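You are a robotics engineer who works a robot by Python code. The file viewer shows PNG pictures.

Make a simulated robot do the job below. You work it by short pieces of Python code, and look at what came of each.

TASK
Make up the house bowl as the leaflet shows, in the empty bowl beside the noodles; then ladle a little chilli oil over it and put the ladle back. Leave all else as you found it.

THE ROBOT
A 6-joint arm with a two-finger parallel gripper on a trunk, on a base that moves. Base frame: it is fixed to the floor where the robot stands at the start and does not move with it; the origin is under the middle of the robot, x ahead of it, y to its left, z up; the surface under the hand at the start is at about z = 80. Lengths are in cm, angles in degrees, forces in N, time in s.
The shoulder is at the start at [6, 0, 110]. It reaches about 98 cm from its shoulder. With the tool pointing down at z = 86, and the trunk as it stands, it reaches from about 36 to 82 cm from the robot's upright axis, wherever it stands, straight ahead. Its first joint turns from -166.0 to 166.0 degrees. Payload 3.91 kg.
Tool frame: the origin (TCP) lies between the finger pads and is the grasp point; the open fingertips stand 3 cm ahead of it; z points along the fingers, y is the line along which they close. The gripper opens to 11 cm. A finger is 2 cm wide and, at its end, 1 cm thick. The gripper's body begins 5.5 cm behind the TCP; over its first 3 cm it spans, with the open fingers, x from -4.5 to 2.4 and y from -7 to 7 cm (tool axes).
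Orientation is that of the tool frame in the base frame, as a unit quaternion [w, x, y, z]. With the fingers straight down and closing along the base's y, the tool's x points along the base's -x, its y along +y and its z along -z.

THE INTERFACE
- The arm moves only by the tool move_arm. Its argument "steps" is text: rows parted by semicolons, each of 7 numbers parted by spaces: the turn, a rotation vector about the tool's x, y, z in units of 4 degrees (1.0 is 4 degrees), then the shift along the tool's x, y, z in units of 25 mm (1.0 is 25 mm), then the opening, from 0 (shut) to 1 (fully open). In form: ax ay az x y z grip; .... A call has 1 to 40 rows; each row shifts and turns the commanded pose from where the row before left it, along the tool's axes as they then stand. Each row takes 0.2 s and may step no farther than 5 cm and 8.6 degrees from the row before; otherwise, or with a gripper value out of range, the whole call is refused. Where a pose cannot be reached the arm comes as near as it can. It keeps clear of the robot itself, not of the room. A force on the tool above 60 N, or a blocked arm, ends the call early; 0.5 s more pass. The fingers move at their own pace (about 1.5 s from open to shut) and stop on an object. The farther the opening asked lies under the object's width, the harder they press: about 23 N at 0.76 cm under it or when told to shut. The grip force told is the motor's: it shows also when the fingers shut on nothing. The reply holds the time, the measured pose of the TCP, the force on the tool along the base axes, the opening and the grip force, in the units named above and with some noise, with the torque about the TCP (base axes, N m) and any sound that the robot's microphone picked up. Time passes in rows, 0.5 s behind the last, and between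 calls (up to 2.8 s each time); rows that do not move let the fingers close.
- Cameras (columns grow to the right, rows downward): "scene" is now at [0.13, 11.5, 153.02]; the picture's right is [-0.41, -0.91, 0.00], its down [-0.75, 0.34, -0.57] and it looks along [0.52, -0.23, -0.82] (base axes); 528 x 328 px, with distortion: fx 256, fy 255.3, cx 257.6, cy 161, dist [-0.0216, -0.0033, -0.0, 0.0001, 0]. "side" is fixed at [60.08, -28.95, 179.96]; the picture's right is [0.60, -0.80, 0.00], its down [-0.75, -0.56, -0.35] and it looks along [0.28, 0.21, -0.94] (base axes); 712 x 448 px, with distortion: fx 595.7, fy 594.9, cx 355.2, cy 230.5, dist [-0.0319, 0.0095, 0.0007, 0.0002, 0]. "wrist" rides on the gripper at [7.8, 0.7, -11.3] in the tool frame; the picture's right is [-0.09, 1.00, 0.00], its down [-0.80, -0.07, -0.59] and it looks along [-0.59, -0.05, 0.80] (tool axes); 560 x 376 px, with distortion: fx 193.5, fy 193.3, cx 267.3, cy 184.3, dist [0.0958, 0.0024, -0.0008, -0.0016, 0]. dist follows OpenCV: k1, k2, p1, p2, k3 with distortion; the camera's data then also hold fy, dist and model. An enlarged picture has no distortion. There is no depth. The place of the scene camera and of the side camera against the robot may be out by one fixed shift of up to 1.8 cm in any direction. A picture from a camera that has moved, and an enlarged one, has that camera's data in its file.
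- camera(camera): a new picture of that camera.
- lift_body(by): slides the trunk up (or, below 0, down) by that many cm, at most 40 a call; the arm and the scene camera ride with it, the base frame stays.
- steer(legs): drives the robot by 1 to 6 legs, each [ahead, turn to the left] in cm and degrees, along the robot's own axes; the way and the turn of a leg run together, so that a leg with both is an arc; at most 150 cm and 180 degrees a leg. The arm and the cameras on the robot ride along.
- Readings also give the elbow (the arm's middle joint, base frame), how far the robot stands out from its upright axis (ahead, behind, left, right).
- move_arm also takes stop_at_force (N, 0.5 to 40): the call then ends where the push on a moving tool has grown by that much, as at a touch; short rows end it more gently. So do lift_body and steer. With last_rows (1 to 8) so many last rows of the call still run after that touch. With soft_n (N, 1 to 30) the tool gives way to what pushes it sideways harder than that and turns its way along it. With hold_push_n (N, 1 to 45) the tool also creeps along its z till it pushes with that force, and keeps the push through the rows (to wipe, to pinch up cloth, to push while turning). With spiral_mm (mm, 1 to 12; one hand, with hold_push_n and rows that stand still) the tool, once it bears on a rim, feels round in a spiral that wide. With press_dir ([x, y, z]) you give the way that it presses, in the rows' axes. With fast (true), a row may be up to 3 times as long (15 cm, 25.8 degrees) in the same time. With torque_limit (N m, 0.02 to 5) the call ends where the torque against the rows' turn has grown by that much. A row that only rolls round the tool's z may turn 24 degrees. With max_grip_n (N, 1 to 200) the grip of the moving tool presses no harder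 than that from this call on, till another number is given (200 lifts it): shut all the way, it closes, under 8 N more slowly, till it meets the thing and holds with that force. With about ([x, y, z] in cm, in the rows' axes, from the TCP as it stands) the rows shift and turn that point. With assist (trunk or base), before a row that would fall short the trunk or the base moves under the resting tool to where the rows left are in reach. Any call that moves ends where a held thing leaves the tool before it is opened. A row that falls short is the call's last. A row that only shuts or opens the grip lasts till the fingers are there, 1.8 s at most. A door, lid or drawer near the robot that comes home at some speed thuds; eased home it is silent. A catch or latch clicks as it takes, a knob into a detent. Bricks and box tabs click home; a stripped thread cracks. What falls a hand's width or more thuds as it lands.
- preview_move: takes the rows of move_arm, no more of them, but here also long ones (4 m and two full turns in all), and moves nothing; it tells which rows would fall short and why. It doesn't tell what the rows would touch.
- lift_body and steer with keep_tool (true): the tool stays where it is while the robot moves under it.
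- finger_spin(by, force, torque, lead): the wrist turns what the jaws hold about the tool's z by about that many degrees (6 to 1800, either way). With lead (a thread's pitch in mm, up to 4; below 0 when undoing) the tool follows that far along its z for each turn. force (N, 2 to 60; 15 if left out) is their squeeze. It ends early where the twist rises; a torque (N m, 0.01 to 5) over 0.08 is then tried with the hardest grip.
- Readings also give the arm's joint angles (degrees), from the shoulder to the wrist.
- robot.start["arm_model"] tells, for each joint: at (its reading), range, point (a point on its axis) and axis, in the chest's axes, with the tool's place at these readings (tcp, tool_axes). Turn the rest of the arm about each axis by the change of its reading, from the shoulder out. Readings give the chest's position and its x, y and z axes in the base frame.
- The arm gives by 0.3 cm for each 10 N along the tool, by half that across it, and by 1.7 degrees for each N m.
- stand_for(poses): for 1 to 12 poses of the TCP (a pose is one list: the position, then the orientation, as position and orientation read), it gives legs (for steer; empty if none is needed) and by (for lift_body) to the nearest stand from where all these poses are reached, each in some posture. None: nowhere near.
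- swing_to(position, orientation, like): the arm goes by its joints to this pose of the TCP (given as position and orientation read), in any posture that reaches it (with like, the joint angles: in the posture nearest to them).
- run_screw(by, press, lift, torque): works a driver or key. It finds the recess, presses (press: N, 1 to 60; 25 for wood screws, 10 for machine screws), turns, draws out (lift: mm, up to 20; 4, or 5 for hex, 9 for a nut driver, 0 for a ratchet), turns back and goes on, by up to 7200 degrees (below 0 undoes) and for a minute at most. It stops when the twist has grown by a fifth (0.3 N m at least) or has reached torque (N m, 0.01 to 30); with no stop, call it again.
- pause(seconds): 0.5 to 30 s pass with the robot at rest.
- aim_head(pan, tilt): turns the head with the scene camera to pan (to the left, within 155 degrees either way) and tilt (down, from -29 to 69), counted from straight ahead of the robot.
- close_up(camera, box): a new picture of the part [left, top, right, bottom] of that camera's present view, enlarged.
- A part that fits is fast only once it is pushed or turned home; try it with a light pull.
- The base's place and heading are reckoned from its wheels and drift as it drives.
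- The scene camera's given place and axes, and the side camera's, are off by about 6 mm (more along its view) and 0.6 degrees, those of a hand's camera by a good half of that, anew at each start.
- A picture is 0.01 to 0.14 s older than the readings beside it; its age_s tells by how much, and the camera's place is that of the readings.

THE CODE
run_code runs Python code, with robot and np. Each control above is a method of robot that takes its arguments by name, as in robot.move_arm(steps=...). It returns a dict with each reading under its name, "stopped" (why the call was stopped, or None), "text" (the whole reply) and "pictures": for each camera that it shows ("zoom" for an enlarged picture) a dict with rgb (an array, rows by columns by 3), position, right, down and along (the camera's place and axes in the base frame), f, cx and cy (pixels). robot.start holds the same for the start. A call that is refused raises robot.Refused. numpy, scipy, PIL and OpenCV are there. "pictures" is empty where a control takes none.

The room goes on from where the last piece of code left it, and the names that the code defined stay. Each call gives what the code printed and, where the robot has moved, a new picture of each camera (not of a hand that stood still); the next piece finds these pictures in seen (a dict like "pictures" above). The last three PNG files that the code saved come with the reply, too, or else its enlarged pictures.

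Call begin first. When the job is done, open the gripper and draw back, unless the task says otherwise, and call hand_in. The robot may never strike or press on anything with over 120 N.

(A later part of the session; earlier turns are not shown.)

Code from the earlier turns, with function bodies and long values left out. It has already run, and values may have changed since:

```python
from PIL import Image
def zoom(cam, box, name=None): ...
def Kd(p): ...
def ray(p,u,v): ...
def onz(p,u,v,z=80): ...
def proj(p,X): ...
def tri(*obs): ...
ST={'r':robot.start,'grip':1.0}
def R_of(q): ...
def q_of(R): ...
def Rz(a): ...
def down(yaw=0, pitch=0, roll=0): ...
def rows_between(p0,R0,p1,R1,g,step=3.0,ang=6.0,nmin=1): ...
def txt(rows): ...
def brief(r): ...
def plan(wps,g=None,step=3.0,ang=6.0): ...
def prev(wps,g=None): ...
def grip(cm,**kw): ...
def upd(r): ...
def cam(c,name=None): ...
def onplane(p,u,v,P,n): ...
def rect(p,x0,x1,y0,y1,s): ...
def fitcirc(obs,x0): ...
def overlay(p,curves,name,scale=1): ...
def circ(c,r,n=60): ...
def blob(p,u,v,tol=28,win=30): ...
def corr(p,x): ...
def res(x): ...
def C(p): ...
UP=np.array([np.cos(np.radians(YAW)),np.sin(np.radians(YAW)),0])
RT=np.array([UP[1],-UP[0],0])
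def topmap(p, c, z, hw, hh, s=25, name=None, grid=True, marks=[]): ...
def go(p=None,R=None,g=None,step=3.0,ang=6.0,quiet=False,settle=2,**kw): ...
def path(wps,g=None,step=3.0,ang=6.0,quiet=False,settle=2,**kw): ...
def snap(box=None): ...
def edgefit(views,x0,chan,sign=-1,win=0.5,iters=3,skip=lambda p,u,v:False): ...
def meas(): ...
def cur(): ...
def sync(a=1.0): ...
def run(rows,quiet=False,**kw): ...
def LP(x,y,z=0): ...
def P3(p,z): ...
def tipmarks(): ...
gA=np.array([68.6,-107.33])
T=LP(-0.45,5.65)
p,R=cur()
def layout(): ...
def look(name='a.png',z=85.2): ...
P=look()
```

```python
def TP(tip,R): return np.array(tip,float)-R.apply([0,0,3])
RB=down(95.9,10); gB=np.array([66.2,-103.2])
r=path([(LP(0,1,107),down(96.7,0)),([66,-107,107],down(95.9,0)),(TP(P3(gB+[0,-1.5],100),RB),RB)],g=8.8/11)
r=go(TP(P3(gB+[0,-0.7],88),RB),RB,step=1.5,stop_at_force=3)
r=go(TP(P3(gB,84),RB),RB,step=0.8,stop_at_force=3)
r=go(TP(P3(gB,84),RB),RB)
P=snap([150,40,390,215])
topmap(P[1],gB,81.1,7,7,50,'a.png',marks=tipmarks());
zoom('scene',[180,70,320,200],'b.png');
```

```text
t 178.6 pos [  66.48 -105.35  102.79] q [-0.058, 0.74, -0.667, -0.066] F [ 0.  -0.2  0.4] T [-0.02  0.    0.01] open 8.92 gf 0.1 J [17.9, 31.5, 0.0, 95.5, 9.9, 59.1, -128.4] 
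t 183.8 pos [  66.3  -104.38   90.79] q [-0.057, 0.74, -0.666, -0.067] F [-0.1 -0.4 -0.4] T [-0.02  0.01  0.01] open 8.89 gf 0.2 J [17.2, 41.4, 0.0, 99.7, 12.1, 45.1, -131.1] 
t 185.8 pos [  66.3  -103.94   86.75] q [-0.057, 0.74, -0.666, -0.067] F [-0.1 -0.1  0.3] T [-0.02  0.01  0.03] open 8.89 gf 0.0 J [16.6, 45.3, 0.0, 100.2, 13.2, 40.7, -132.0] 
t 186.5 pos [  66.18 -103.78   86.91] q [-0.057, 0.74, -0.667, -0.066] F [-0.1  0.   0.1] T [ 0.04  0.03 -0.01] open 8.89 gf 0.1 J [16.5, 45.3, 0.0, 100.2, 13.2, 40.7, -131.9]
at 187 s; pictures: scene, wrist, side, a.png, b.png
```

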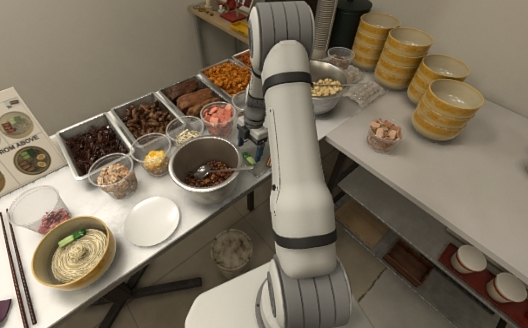

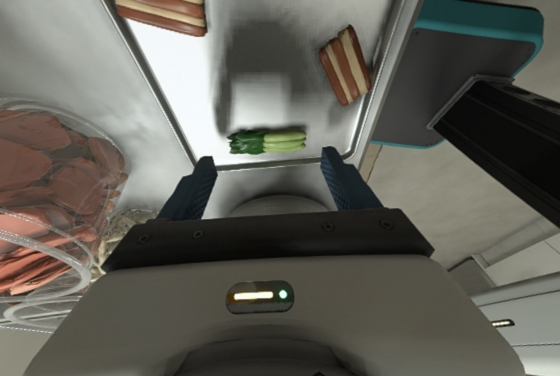

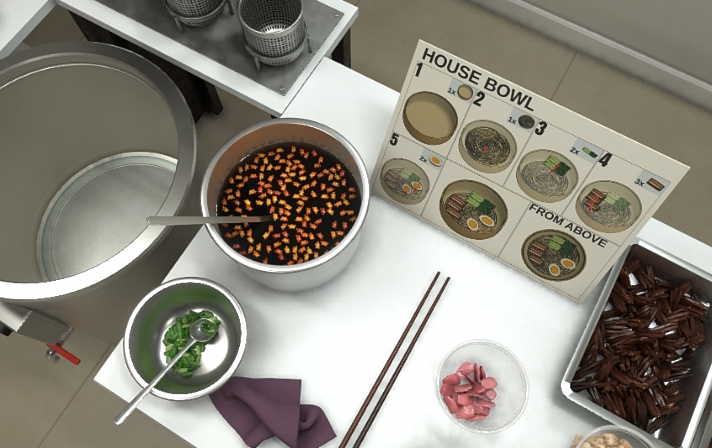

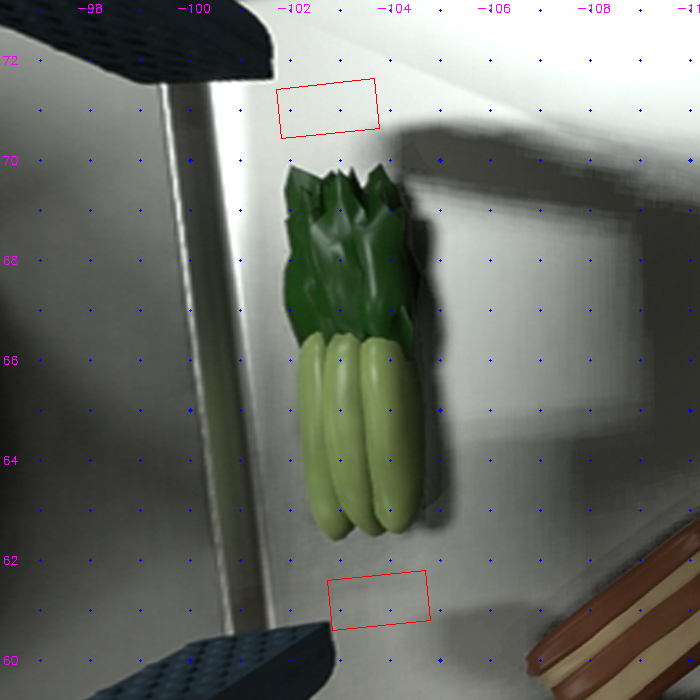

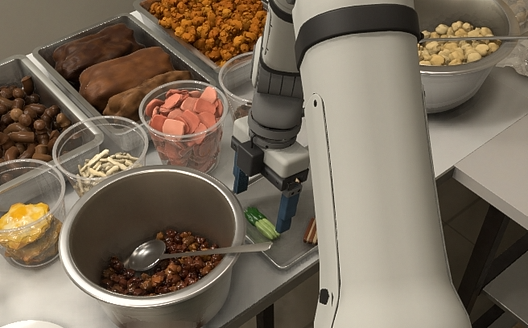

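```python
RB=down(94.9,10)
r=go(TP(P3(gB,80.68),RB),RB,step=0.3,stop_at_force=3)
r=grip(0,max_grip_n=6)
r=upd(robot.pause(seconds=0.7))
GP=meas()
r=go(TP(P3(gB+[0,-0.5],85),RB),RB,step=1.0)
P=snap([170,60,370,215]); Image.fromarray(P[1]['rgb']).save('a.png')
p,R=meas()
topmap(P[1],gB,81.0+p[2]-GP[0][2],7,7,50,'b.png',marks=tipmarks());
```

```text
t 189.5 pos [  66.19 -103.75   83.76] q [-0.059, 0.734, -0.674, -0.062] F [0.4 0.  0.4] T [0.   0.   0.04] open 8.89 gf 0.1 J [16.6, 48.6, 0.0, 100.2, 14.4, 37.0, -132.5] 
t 191.2 pos [  66.24 -103.75   83.75] q [-0.059, 0.734, -0.674, -0.062] F [0.1 0.4 0.1] T [-0.03  0.01  0.03] open 6.95 gf 4.8 J [16.5, 48.7, 0.0, 100.0, 14.3, 37.1, -132.3] 
t 191.9 pos [  66.24 -103.75   83.75] q [-0.059, 0.734, -0.674, -0.062] F [0.3 0.  0.1] T [-0.01  0.01  0.  ] open 6.95 gf 4.9 J [16.5, 48.7, 0.0, 100.0, 14.3, 37.1, -132.4] 
t 193.6 pos [  66.21 -104.1    88.05] q [-0.058, 0.734, -0.673, -0.066] F [ 0.3 -0.4  0.2] T [0.01 0.01 0.02] open 6.95 gf 5.0 J [17.0, 44.3, 0.0, 100.0, 12.9, 41.9, -131.0]
at 194 s; pictures: scene, wrist, side, a.png, b.png
```

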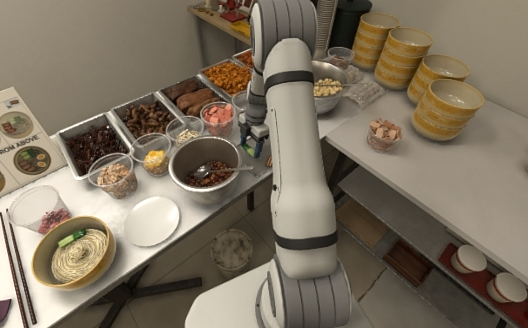

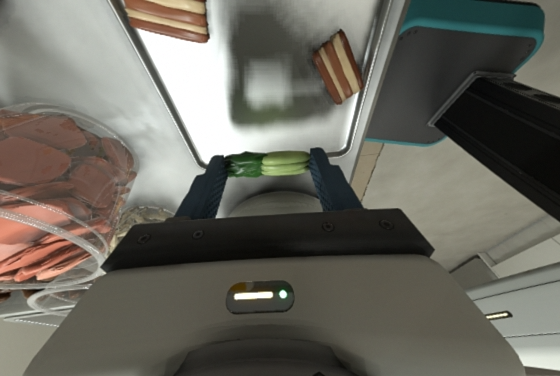

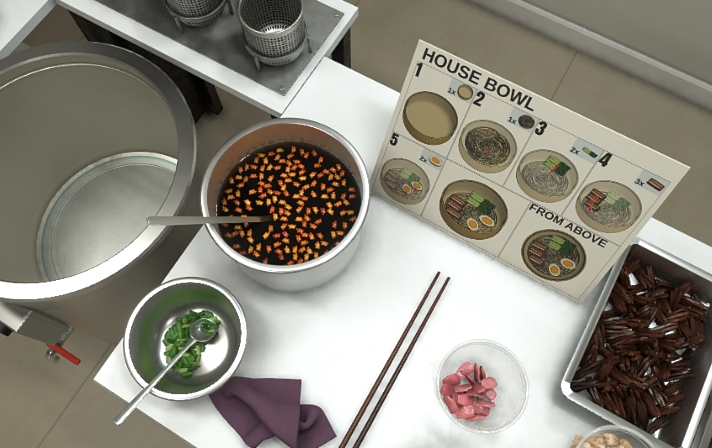

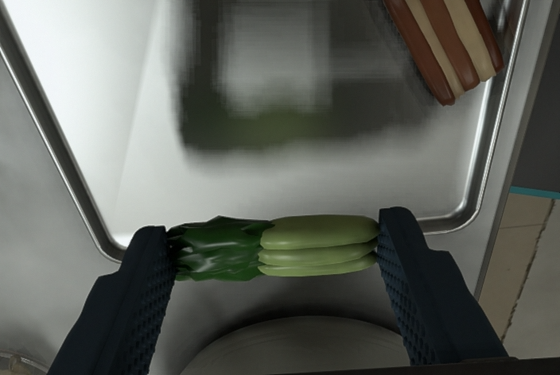

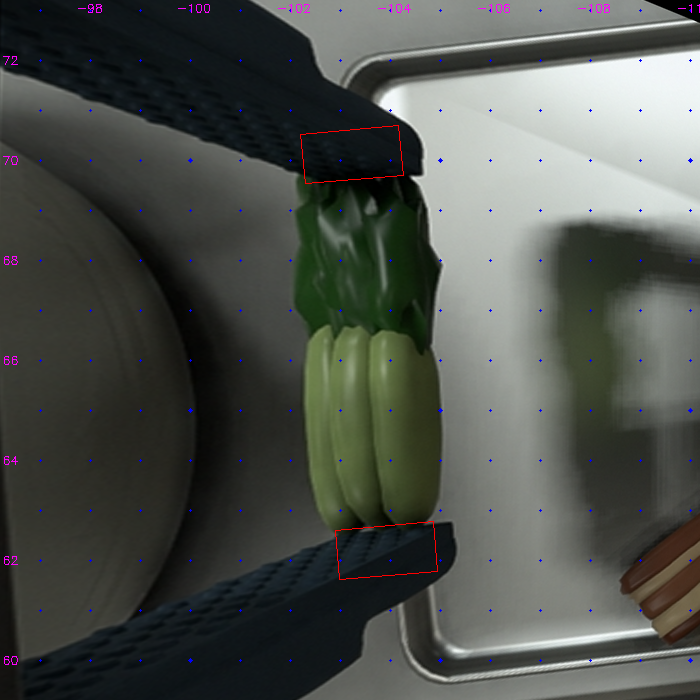

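```python
RP=down(6.7,10)
r=path([(TP(P3(gB+[0,-2.5],104),RB),RB),(TP([64,-62,104],down(20,10)),down(20,10)),(TP(LP(0.15,3.5,95),RP),RP)],step=2.5,ang=6)
r=go(TP(LP(0.15,3.5,88),RP),RP,step=1.0,stop_at_force=3)
r=go(TP(LP(0.15,3.45,86.3),RP),RP,step=0.3,stop_at_force=2.5)
r=go(TP(LP(0.15,3.4,86.3),RP),RP)
P=snap([170,60,370,215]); Image.fromarray(P[1]['rgb']).save('a.png')
topmap(P[1],LP(0,2),85.2,7,7,50,'b.png',marks=tipmarks()+layout()[:2]);
zoom('scene',[20,200,130,290],'c.png');
```

```text
t 200.9 pos [ 62.92 -44.66  98.14] q [0.088, -0.059, 0.994, 0.006] F [-1.2  0.1 -0.9] T [0.   0.03 0.02] open 6.95 gf 4.6 J [-51.2, 36.7, 0.0, 94.5, -8.9, 40.9, 41.8] 
t 204.2 pos [ 62.98 -44.79  91.06] q [0.088, -0.059, 0.994, 0.006] F [-0.2 -0.1 -1.4] T [0.01 0.02 0.  ] open 6.95 gf 5.0 J [-51.1, 43.1, 0.0, 95.8, -10.5, 33.3, 43.7] 
t 205.8 pos [ 62.97 -44.54  89.32] q [0.088, -0.059, 0.994, 0.006] F [ 0.3  1.2 -0.6] T [ 0.01 -0.01 -0.01] open 6.95 gf 5.6 J [-51.2, 44.8, 0.0, 95.7, -11.0, 31.7, 44.4] 
t 206.5 pos [ 62.98 -44.54  89.35] q [0.088, -0.059, 0.994, 0.006] F [ 1.1 -1.1  0. ] T [0.03 0.02 0.01] open 6.95 gf 4.9 J [-51.2, 44.8, 0.0, 95.7, -11.0, 31.7, 44.4]
at 207 s; pictures: scene, wrist, side, a.png, b.png, c.png
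```

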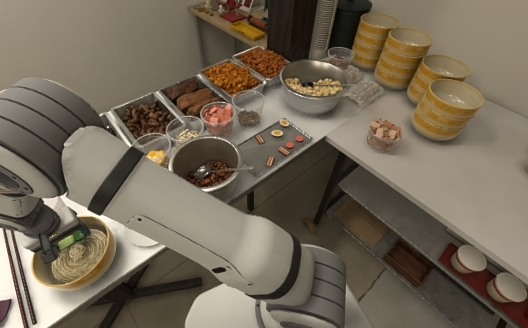

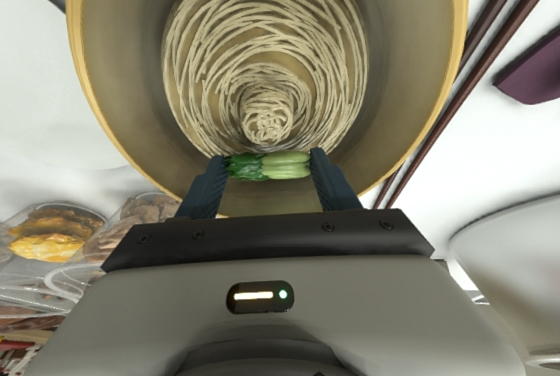

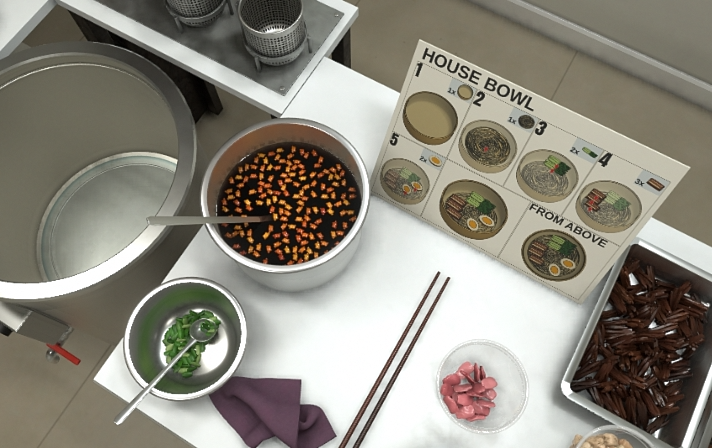

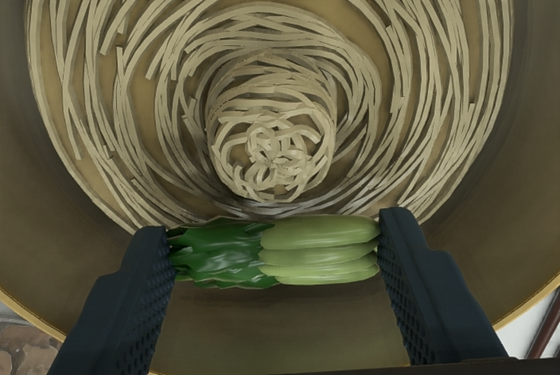

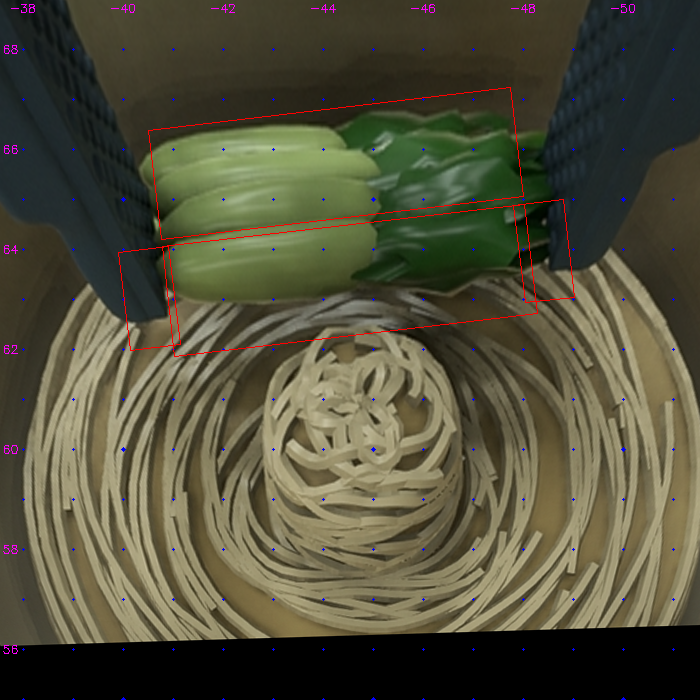

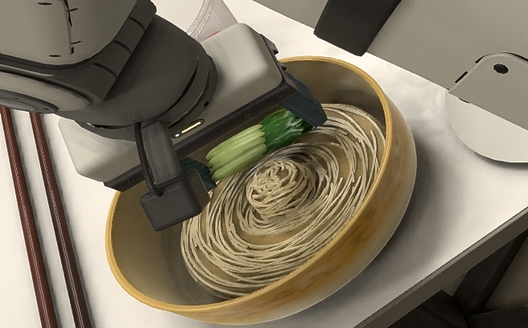

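```python
def tipL():
    p,R=meas();t=p+R.apply([0,0,3])-LP(0,0);return np.array([t@RT,t@UP,t[2]])
r=go(TP(LP(0.15,3.15,86.2),RP),RP); print(tipL())
r=go(TP(LP(0.15,3.15,84.6),RP),RP,step=0.1,stop_at_force=2.2); print(tipL())
r=upd(robot.pause(seconds=0.5))
P=snap([170,60,370,215]); Image.fromarray(P[1]['rgb']).save('a.png')
```

```text
t 207.2 pos [ 62.57 -44.64  89.16] q [0.088, -0.059, 0.994, 0.006] F [-0.7  0.3 -0.1] T [-0.02 -0.05  0.  ] open 6.95 gf 5.1 J [-51.4, 44.7, 0.0, 96.3, -11.2, 31.3, 44.9] 
[ 0.16  3.1  86.21]
t 211.4 pos [ 62.53 -44.73  87.74] q [0.088, -0.059, 0.994, 0.006] F [ 0.  -0.1  1.3] T [-0.02  0.01  0.07] open 6.95 gf 5.2 J [-51.5, 46.2, 0.0, 96.2, -11.8, 29.8, 45.6] STOP:stopped in row 17: the force on the tool changed by as much as was asked; the commanded pose now lies on the row's line, as far along as the tool got
[ 0.24  3.05 84.79]
t 211.9 pos [ 62.53 -44.73  87.74] q [0.088, -0.059, 0.994, 0.006] F [-0.4  0.6  1.2] T [ 0.   -0.04  0.02] open 6.95 gf 4.4 J [-51.5, 46.2, 0.0, 96.2, -11.8, 29.8, 45.5]
at 212 s; pictures: scene, wrist, side, a.png
```

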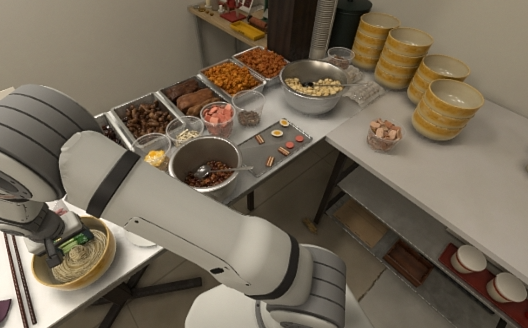

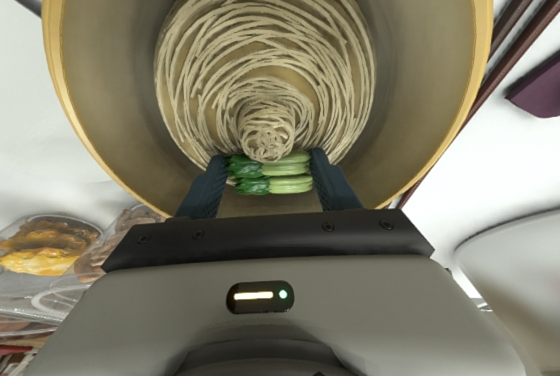

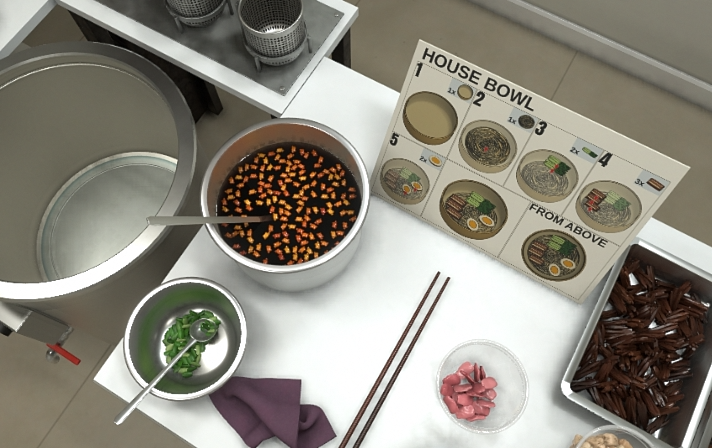

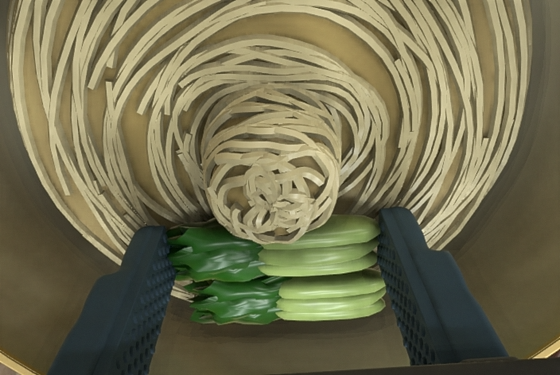

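```python
r=grip(8.0)
r=upd(robot.pause(seconds=0.5))
p,R=cur()
r=go(p+[0,0,5],R,step=0.6)
r=go(LP(0,3,99),down(6.7,0),step=2,g=1.0,settle=4)
P=look()
```

```text
t 212.4 pos [ 62.54 -44.72  87.71] q [0.088, -0.059, 0.994, 0.006] F [-0.6  0.4 -0.2] T [0.03 0.02 0.01] open 7.97 gf 0.1 J [-51.5, 46.3, 0.0, 96.2, -11.8, 29.8, 45.6] 
t 212.9 pos [ 62.54 -44.72  87.72] q [0.088, -0.059, 0.994, 0.006] F [-0.4  0.2 -0.5] T [ 0.02 -0.01 -0.02] open 7.97 gf 0.0 J [-51.5, 46.3, 0.0, 96.2, -11.8, 29.8, 45.5] 
t 215.3 pos [ 62.48 -44.68  92.65] q [0.088, -0.059, 0.994, 0.006] F [-0.6  0.2  0.1] T [ 0.   -0.03  0.  ] open 7.97 gf 0.0 J [-51.4, 41.1, 0.0, 96.3, -10.3, 34.8, 43.7] 
t 216.9 pos [ 62.93 -44.35  99.06] q [-0.002, -0.057, 0.998, -0.001] F [-0.4 -0.3 -0.1] T [-0.02 -0.01  0.04] open 10.97 gf 0.1 J [-49.3, 39.7, 0.0, 86.5, 0.1, 54.1, 33.7]
at 217 s; pictures: scene, wrist, side, a.png
```

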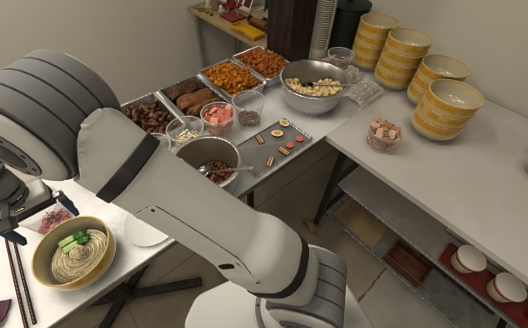

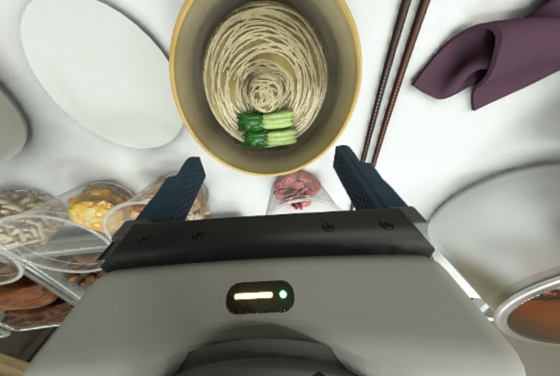

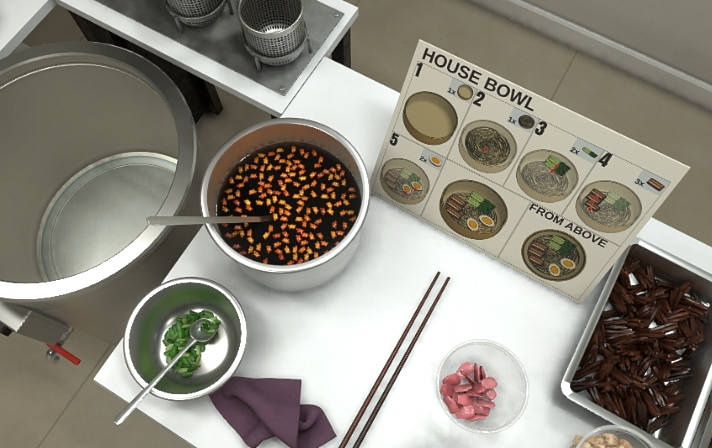

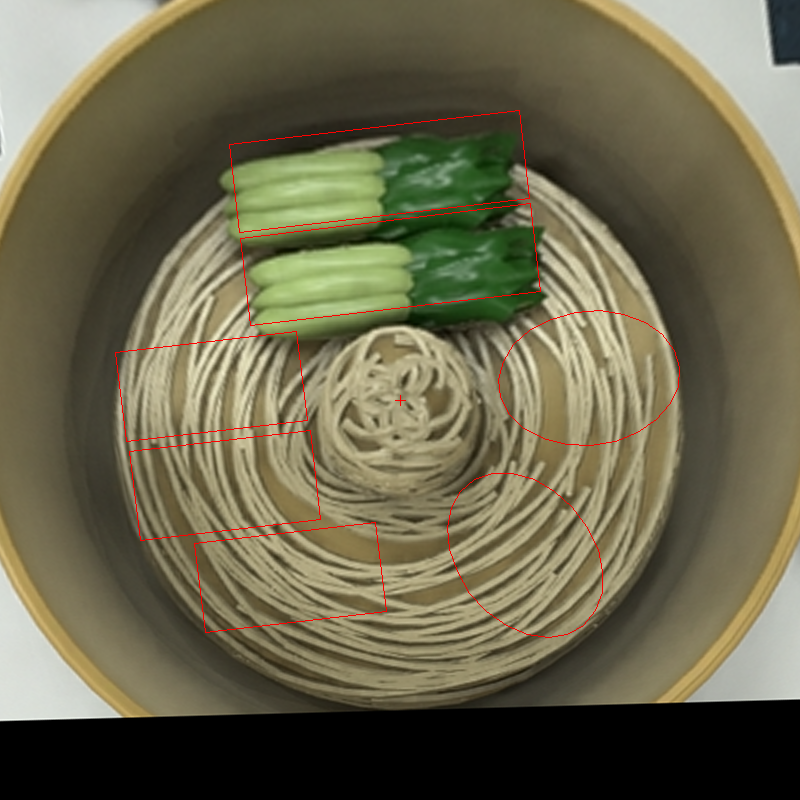

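```python
def approach(xy,yaw,op,z=86.0,via=None):
    R=down(yaw,0);p,Rc=cur()
    wps=[]
    if p[1]>-90: wps=[(P3(p,107),Rc)]
    wps+=[(P3(xy,107 if p[1]>-90 else max(p[2],92)),R)]
    path(wps,g=op/11,quiet=True,settle=0)
    go(P3(xy,93),R,step=2,quiet=True)
    r=go(P3(xy,z),R,step=1.0,stop_at_force=3,quiet=True)
    if r['stopped']: print('STOPPED',r['stopped']); brief(r); return
    go(P3(xy,z),R)
    P=snap([150,40,390,215])
    topmap(P[1],xy,81.3,6,6,60,'a.png',marks=tipmarks()); return P
p3=np.array([71.8,-112.2])
P=approach(p3,-7.4,3.6)
zoom('scene',[200,70,320,180],'b.png');
```

```text
t 228.7 pos [  71.78 -112.2    85.96] q [-0.002, 0.064, 0.998, 0.002] F [-0.1  0.6  0.8] T [ 0.    0.03 -0.01] open 3.69 gf 0.1 J [18.6, 52.8, 0.0, 84.6, 0.1, 42.8, -20.3]
at 229 s; pictures: scene, wrist, side, a.png, b.png
```

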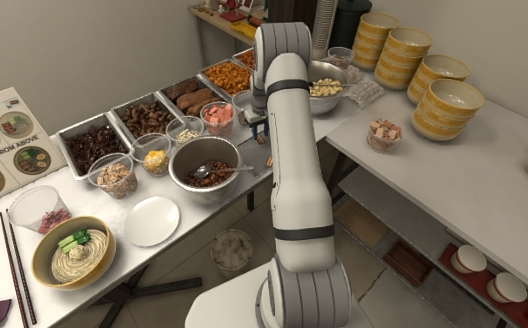

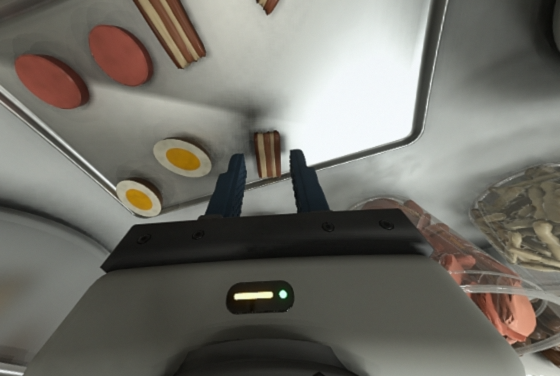

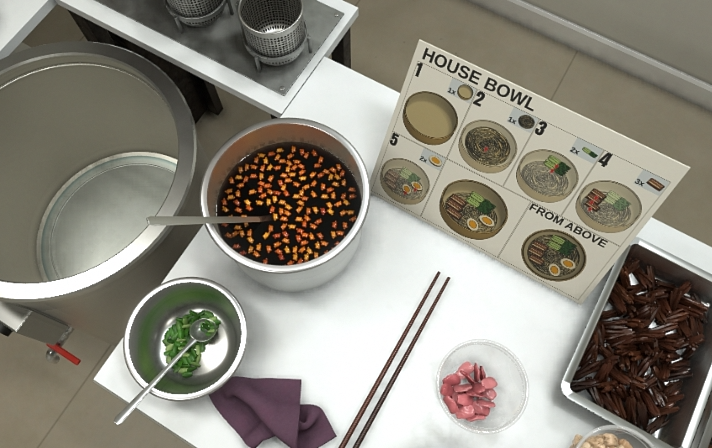

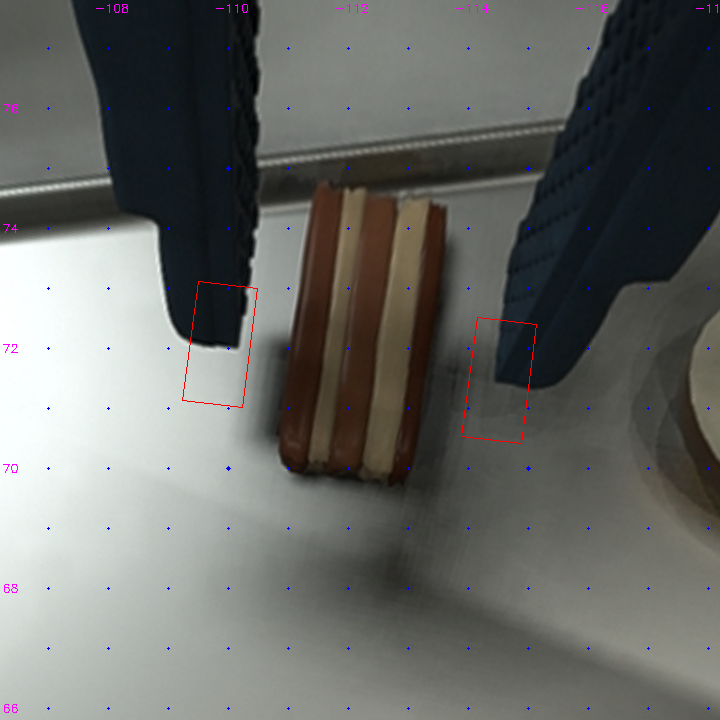

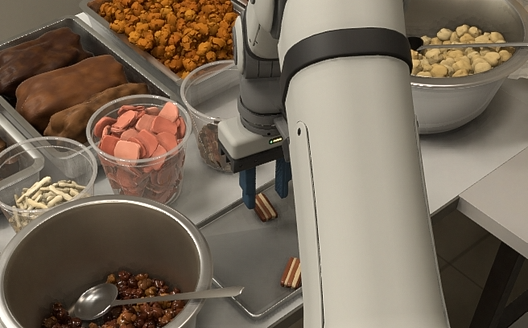

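```python
def pick(xy,yaw,z,f=6):
    R=down(yaw,0)
    r=go(P3(xy,z),R,step=0.3,stop_at_force=3)
    r=grip(0,max_grip_n=f)
    r=upd(robot.pause(seconds=0.7)); ST['gz']=r['position'][2]
    r=go(P3(xy,z+4),R,step=0.8)
def carry(T,yaw,z=91):
    p,R=cur();R1=down(yaw,0)
    r=path([(P3(p,107),R),(P3([T[0],-56],107),R1),(P3(T,100),R1)],step=2.5,ang=6,quiet=True)
    if r['stopped']: brief(r); return
    r=go(P3(T,z),R1,step=1.0,stop_at_force=3,quiet=True)
    if r['stopped']: brief(r); return
    r=go(P3(T,z),R1); print('tip',tipL())
    P=snap([150,40,390,215]); Image.fromarray(P[1]['rgb']).save('a.png'); return P
pick(p3,-7.4,83.6)
P=snap([150,40,390,215]);p,R=meas()
topmap(P[1],p,81.3+p[2]-ST['gz'],5,5,50,'b.png',marks=tipmarks())
T=LP(-5.12,0.68)
P=carry(T,-83.3,90.0)
topmap(P[1],T,85.3,6,6,50,'c.png',marks=tipmarks()+layout());
```

```text
t 230.7 pos [  71.88 -112.11   83.65] q [0.002, 0.063, 0.998, -0.002] F [-0.3  0.4  0.4] T [-0.01  0.05  0.  ] open 3.69 gf 0.2 J [18.5, 54.9, 0.0, 84.5, 0.0, 40.4, -20.2] 
t 232.5 pos [  71.86 -112.09   83.63] q [0.001, 0.063, 0.998, -0.002] F [-0.4 -0.2  0.2] T [0.01 0.   0.01] open 2.17 gf 5.9 J [18.5, 54.9, 0.0, 84.5, 0.0, 40.4, -20.1] 
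t 233.2 pos [  71.86 -112.09   83.63] q [0.001, 0.063, 0.998, -0.002] F [0.1 0.5 0.3] T [ 0.02 -0.01 -0.03] open 2.17 gf 5.0 J [18.5, 54.9, 0.0, 84.5, 0.0, 40.4, -20.1] 
t 234.6 pos [  71.93 -112.23   87.47] q [0.001, 0.063, 0.998, -0.002] F [-1.2  0.3 -1. ] T [-0.01 -0.03  0.02] open 2.17 gf 6.2 J [18.6, 51.1, 0.0, 85.0, 0.0, 43.7, -20.2] 
t 248.3 pos [ 60.22 -39.66  89.98] q [0.0, 0.665, 0.747, -0.001] F [1.  0.1 0.1] T [-0.02 -0.02  0.02] open 2.17 gf 5.7 J [-54.5, 48.9, 0.0, 85.2, -0.1, 46.1, 128.9] 
tip [-5.06  0.81 86.98]
at 248 s; pictures: scene, wrist, side, b.png, a.png, c.png
```

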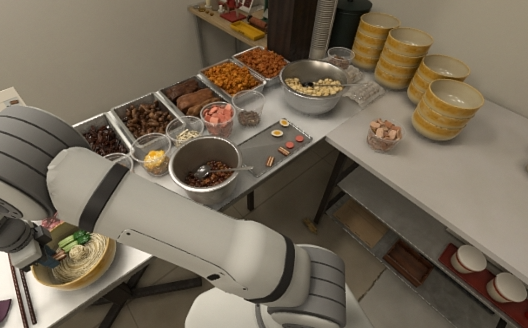

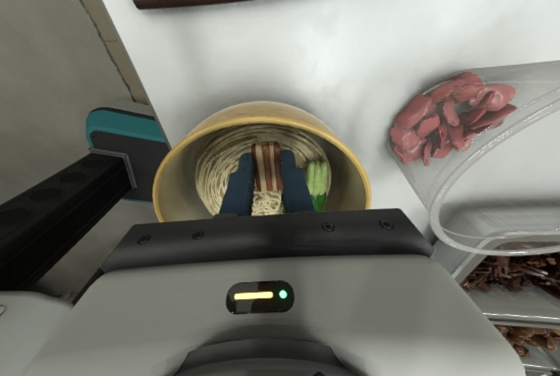

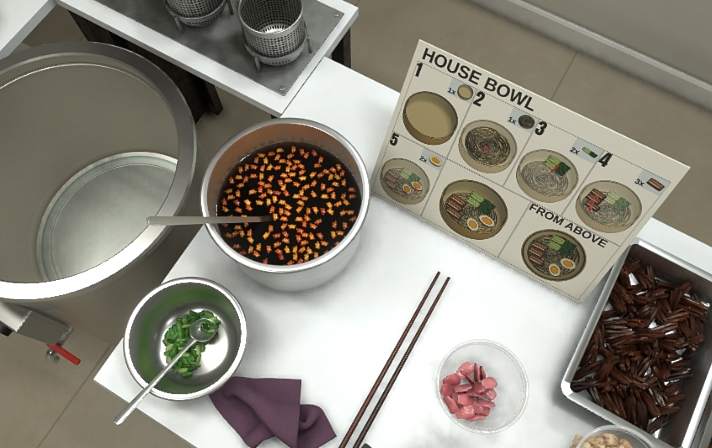

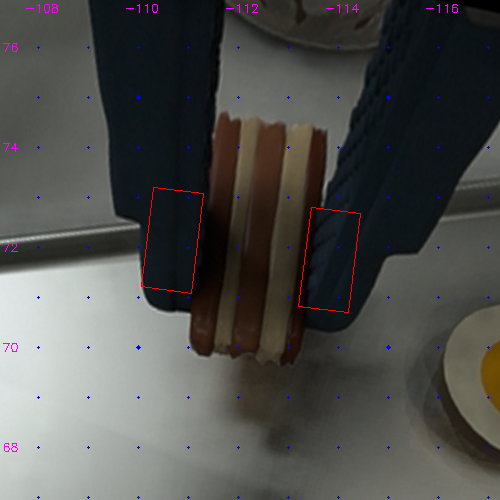

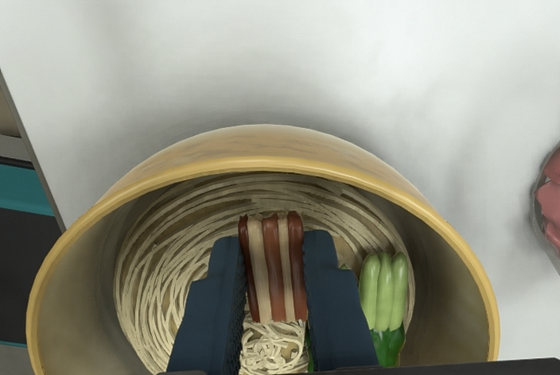

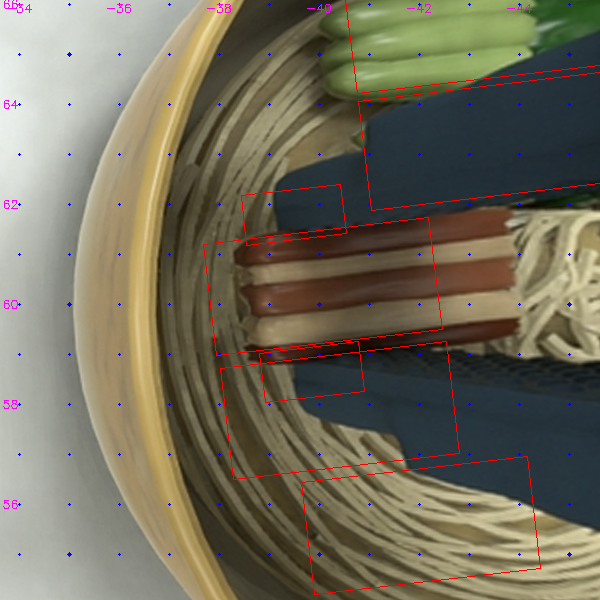

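```python
def setdown(T,yaw,zmin,op,release=True):
    R=down(yaw,0)
    r=go(P3(T,zmin),R,step=0.12,stop_at_force=2.2); print('tip',tipL())
    r=upd(robot.pause(seconds=0.5))
    if release: letgo(op)
def letgo(op):
    r=grip(op)
    r=robot.pause(seconds=0.6);ST['r']=r
    p,R=cur()
    r=go(p+[0,0,4],R,step=0.6)
T=LP(-5.08,0.62)
setdown(T,-83.3,87.4,2.9)
r=go(LP(0,2,99),down(-30,0),step=2,settle=0,quiet=True)
r=go(LP(0,1,99),down(6.7,0),step=2,g=1.0,settle=4)
P=look()
```

```text
t 253.1 pos [ 60.18 -39.6   87.65] q [0.001, 0.665, 0.747, -0.002] F [-0.7 -0.8  1.2] T [-0.01  0.01  0.01] open 2.17 gf 5.7 J [-54.5, 51.0, 0.0, 85.2, -0.1, 44.0, 129.0] STOP:stopped in row 21: the force on the tool changed by as much as was asked; the commanded pose now lies on the row's line, as far along as the tool got
tip [-5.11  0.78 84.65]
t 253.6 pos [ 60.19 -39.6   87.65] q [0.001, 0.665, 0.747, -0.002] F [-0.9  0.1  0.2] T [-0.02  0.    0.01] open 2.17 gf 6.3 J [-54.5, 51.0, 0.0, 85.2, -0.1, 44.0, 129.0] 
t 254.3 pos [ 60.19 -39.59  87.62] q [0.001, 0.665, 0.747, -0.002] F [-0.4 -0.6  0. ] T [0.   0.01 0.03] open 2.87 gf 0.1 J [-54.5, 51.1, 0.0, 85.2, -0.1, 44.0, 129.0] 
t 256.8 pos [ 60.1  -39.51  91.6 ] q [0.001, 0.665, 0.747, -0.002] F [ 0.5 -0.3  0.2] T [-0.04  0.01 -0.01] open 2.87 gf 0.1 J [-54.5, 47.3, 0.0, 85.3, -0.1, 47.6, 129.0] 
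t 261.4 pos [ 61.   -44.77  98.91] q [0.0, -0.057, 0.998, 0.003] F [ 0.4 -0.7  0.8] T [-0.02 -0.01 -0.01] open 10.99 gf 0.1 J [-50.3, 37.5, 0.0, 90.8, 0.2, 51.4, 34.6]
at 261 s; pictures: scene, wrist, side, a.png
```

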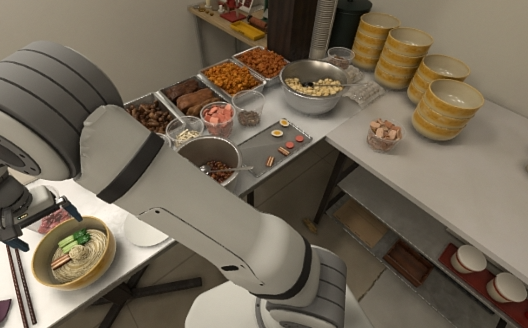

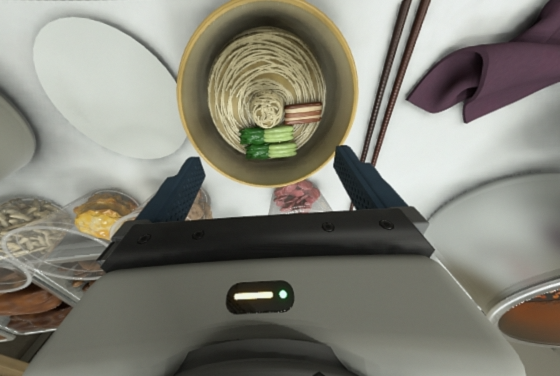

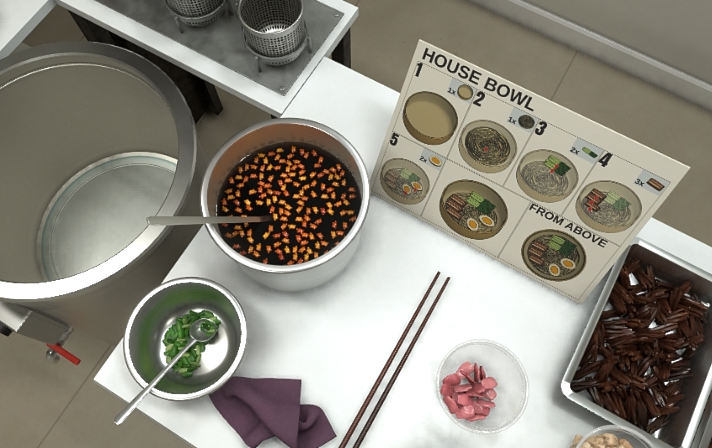

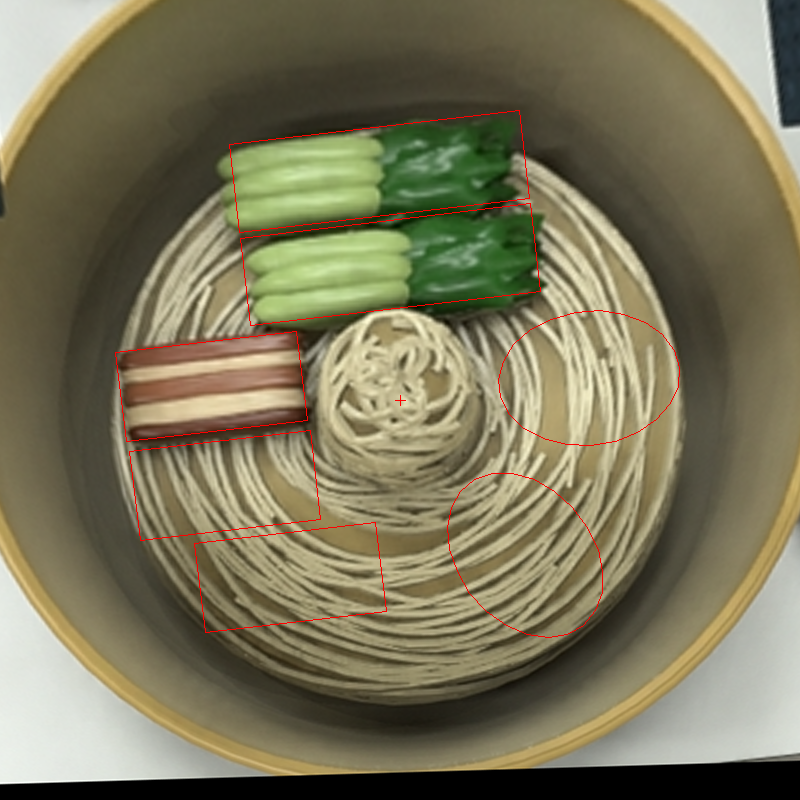

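```python
p1=np.array([61.3,-116.42])
P=approach(p1,12,2.9,z=85.3)
```

```text
t 273.5 pos [  61.24 -116.41   85.24] q [0.0, -0.106, 0.994, 0.002] F [-0.1 -0.6  0.7] T [0.04 0.01 0.02] open 2.9 gf 0.1 J [27.7, 46.9, 0.0, 99.8, 0.4, 33.5, -49.2]
at 274 s; pictures: scene, wrist, side, a.png
```

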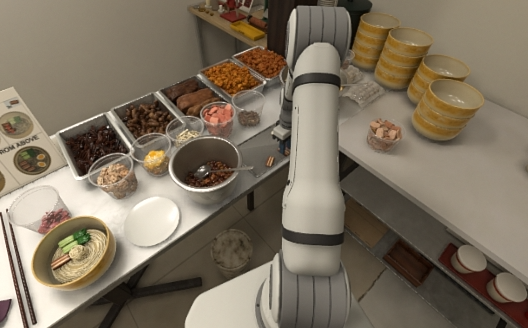

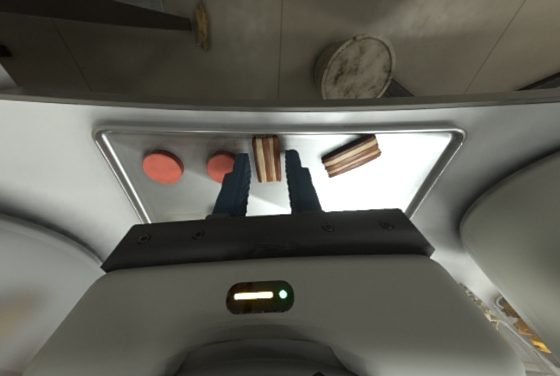

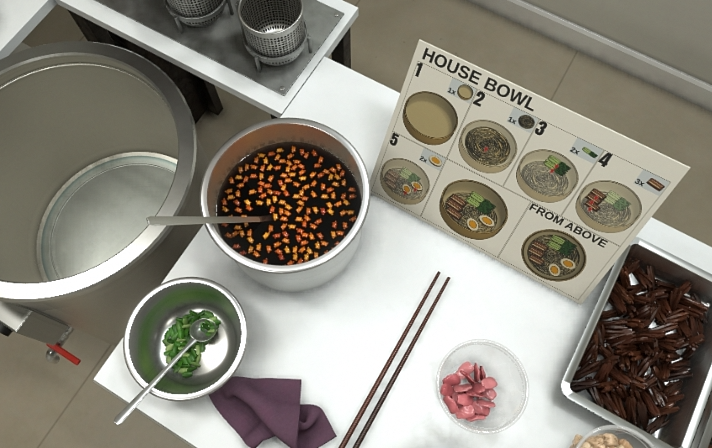

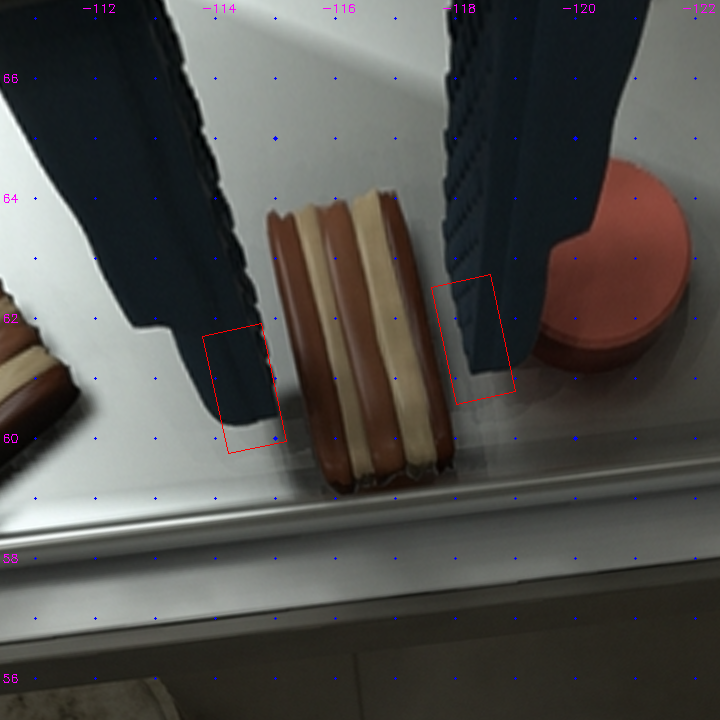

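```python
p1=np.array([61.35,-116.48])
pick(p1,12,83.8)
P=snap([150,40,390,215]);p,R=meas()
topmap(P[1],p,81.3+p[2]-ST['gz'],5,5,50,'b.png',marks=tipmarks())
T=LP(-5.05,-1.7)
P=carry(T,-83.3,89.5)
topmap(P[1],T,85.3,6,6,50,'c.png',marks=tipmarks()+layout());
```

```text
t 274.9 pos [  61.3  -116.65   84.31] q [0.0, -0.106, 0.994, 0.001] F [1.2 0.1 0.5] T [ 0.02 -0.01 -0.02] open 2.9 gf 0.1 J [27.7, 48.0, 0.0, 99.4, 0.4, 32.7, -49.1] STOP:stopped in row 5: the force on the tool changed by as much as was asked; the commanded pose now lies on the row's line, as far along as the tool got
t 276.9 pos [  61.28 -116.54   84.34] q [-0.002, -0.105, 0.994, -0.001] F [-0.4  0.1 -0.9] T [-0.02  0.01 -0.01] open 0.0 gf 3.3 J [27.5, 47.9, 0.0, 99.6, -0.5, 32.7, -48.1] 
t 277.6 pos [  61.29 -116.54   84.34] q [-0.002, -0.105, 0.994, -0.001] F [ 0.1 -0.1 -0.4] T [-0.03 -0.05 -0.01] open 0.0 gf 3.8 J [27.5, 47.9, 0.0, 99.5, -0.5, 32.7, -48.1] 
t 279.1 pos [  61.4  -116.4    87.74] q [-0.002, -0.105, 0.994, -0.001] F [0.7 0.6 0.2] T [ 0.02  0.02 -0.03] open 0.0 gf 3.9 J [27.3, 44.0, 0.0, 100.0, -0.5, 36.1, -48.0] 
t 293.5 pos [ 57.83 -39.75  89.39] q [-0.002, 0.665, 0.747, 0.002] F [0.2 0.6 1. ] T [ 0.    0.03 -0.01] open 0.0 gf 4.2 J [-55.8, 47.2, 0.0, 89.8, 0.4, 42.8, 130.0] 
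tip [-5.27 -1.57 86.39]
at 294 s; pictures: scene, wrist, side, b.png, a.png, c.png
```

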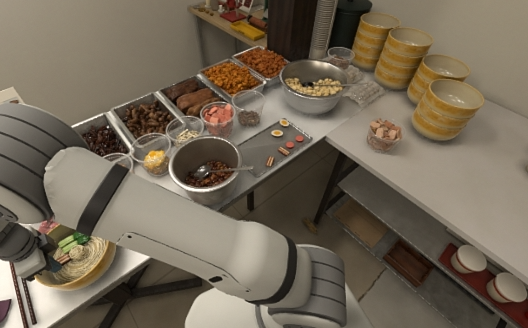

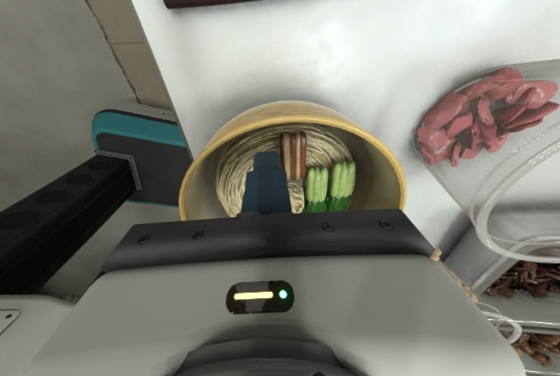

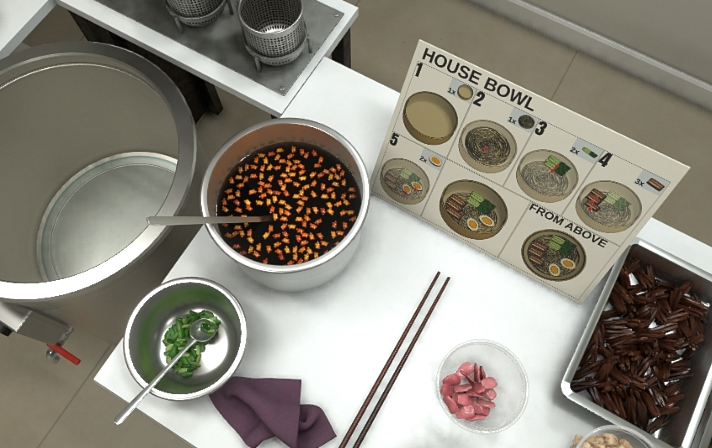

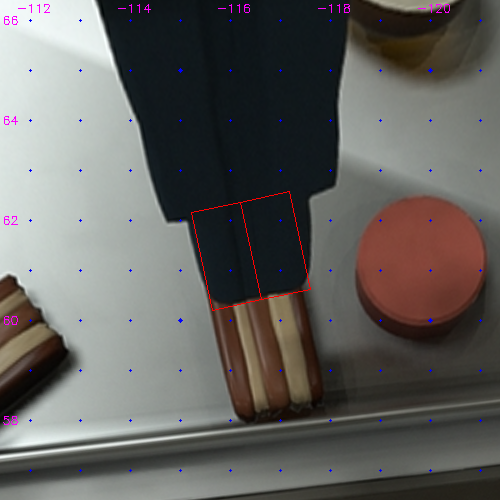

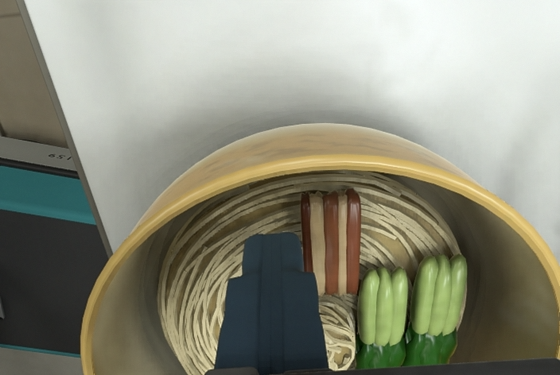

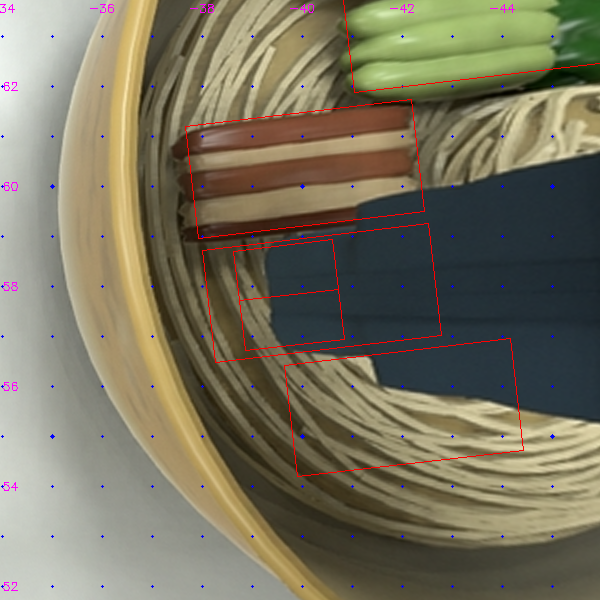

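```python
r=go(LP(-5,-1.7,100),down(-83.3,0),step=2,quiet=True)
p1=np.array([61.1,-116.45])
P=approach(p1,12,2.8,z=85.0)
```

```text
t 308.1 pos [  61.11 -116.51   84.95] q [0.001, -0.103, 0.995, 0.001] F [0.7 0.2 0.4] T [0.01 0.   0.04] open 2.81 gf 0.1 J [27.7, 46.8, 0.0, 100.2, 0.4, 32.8, -48.8]
at 308 s; pictures: scene, wrist, side, a.png
```

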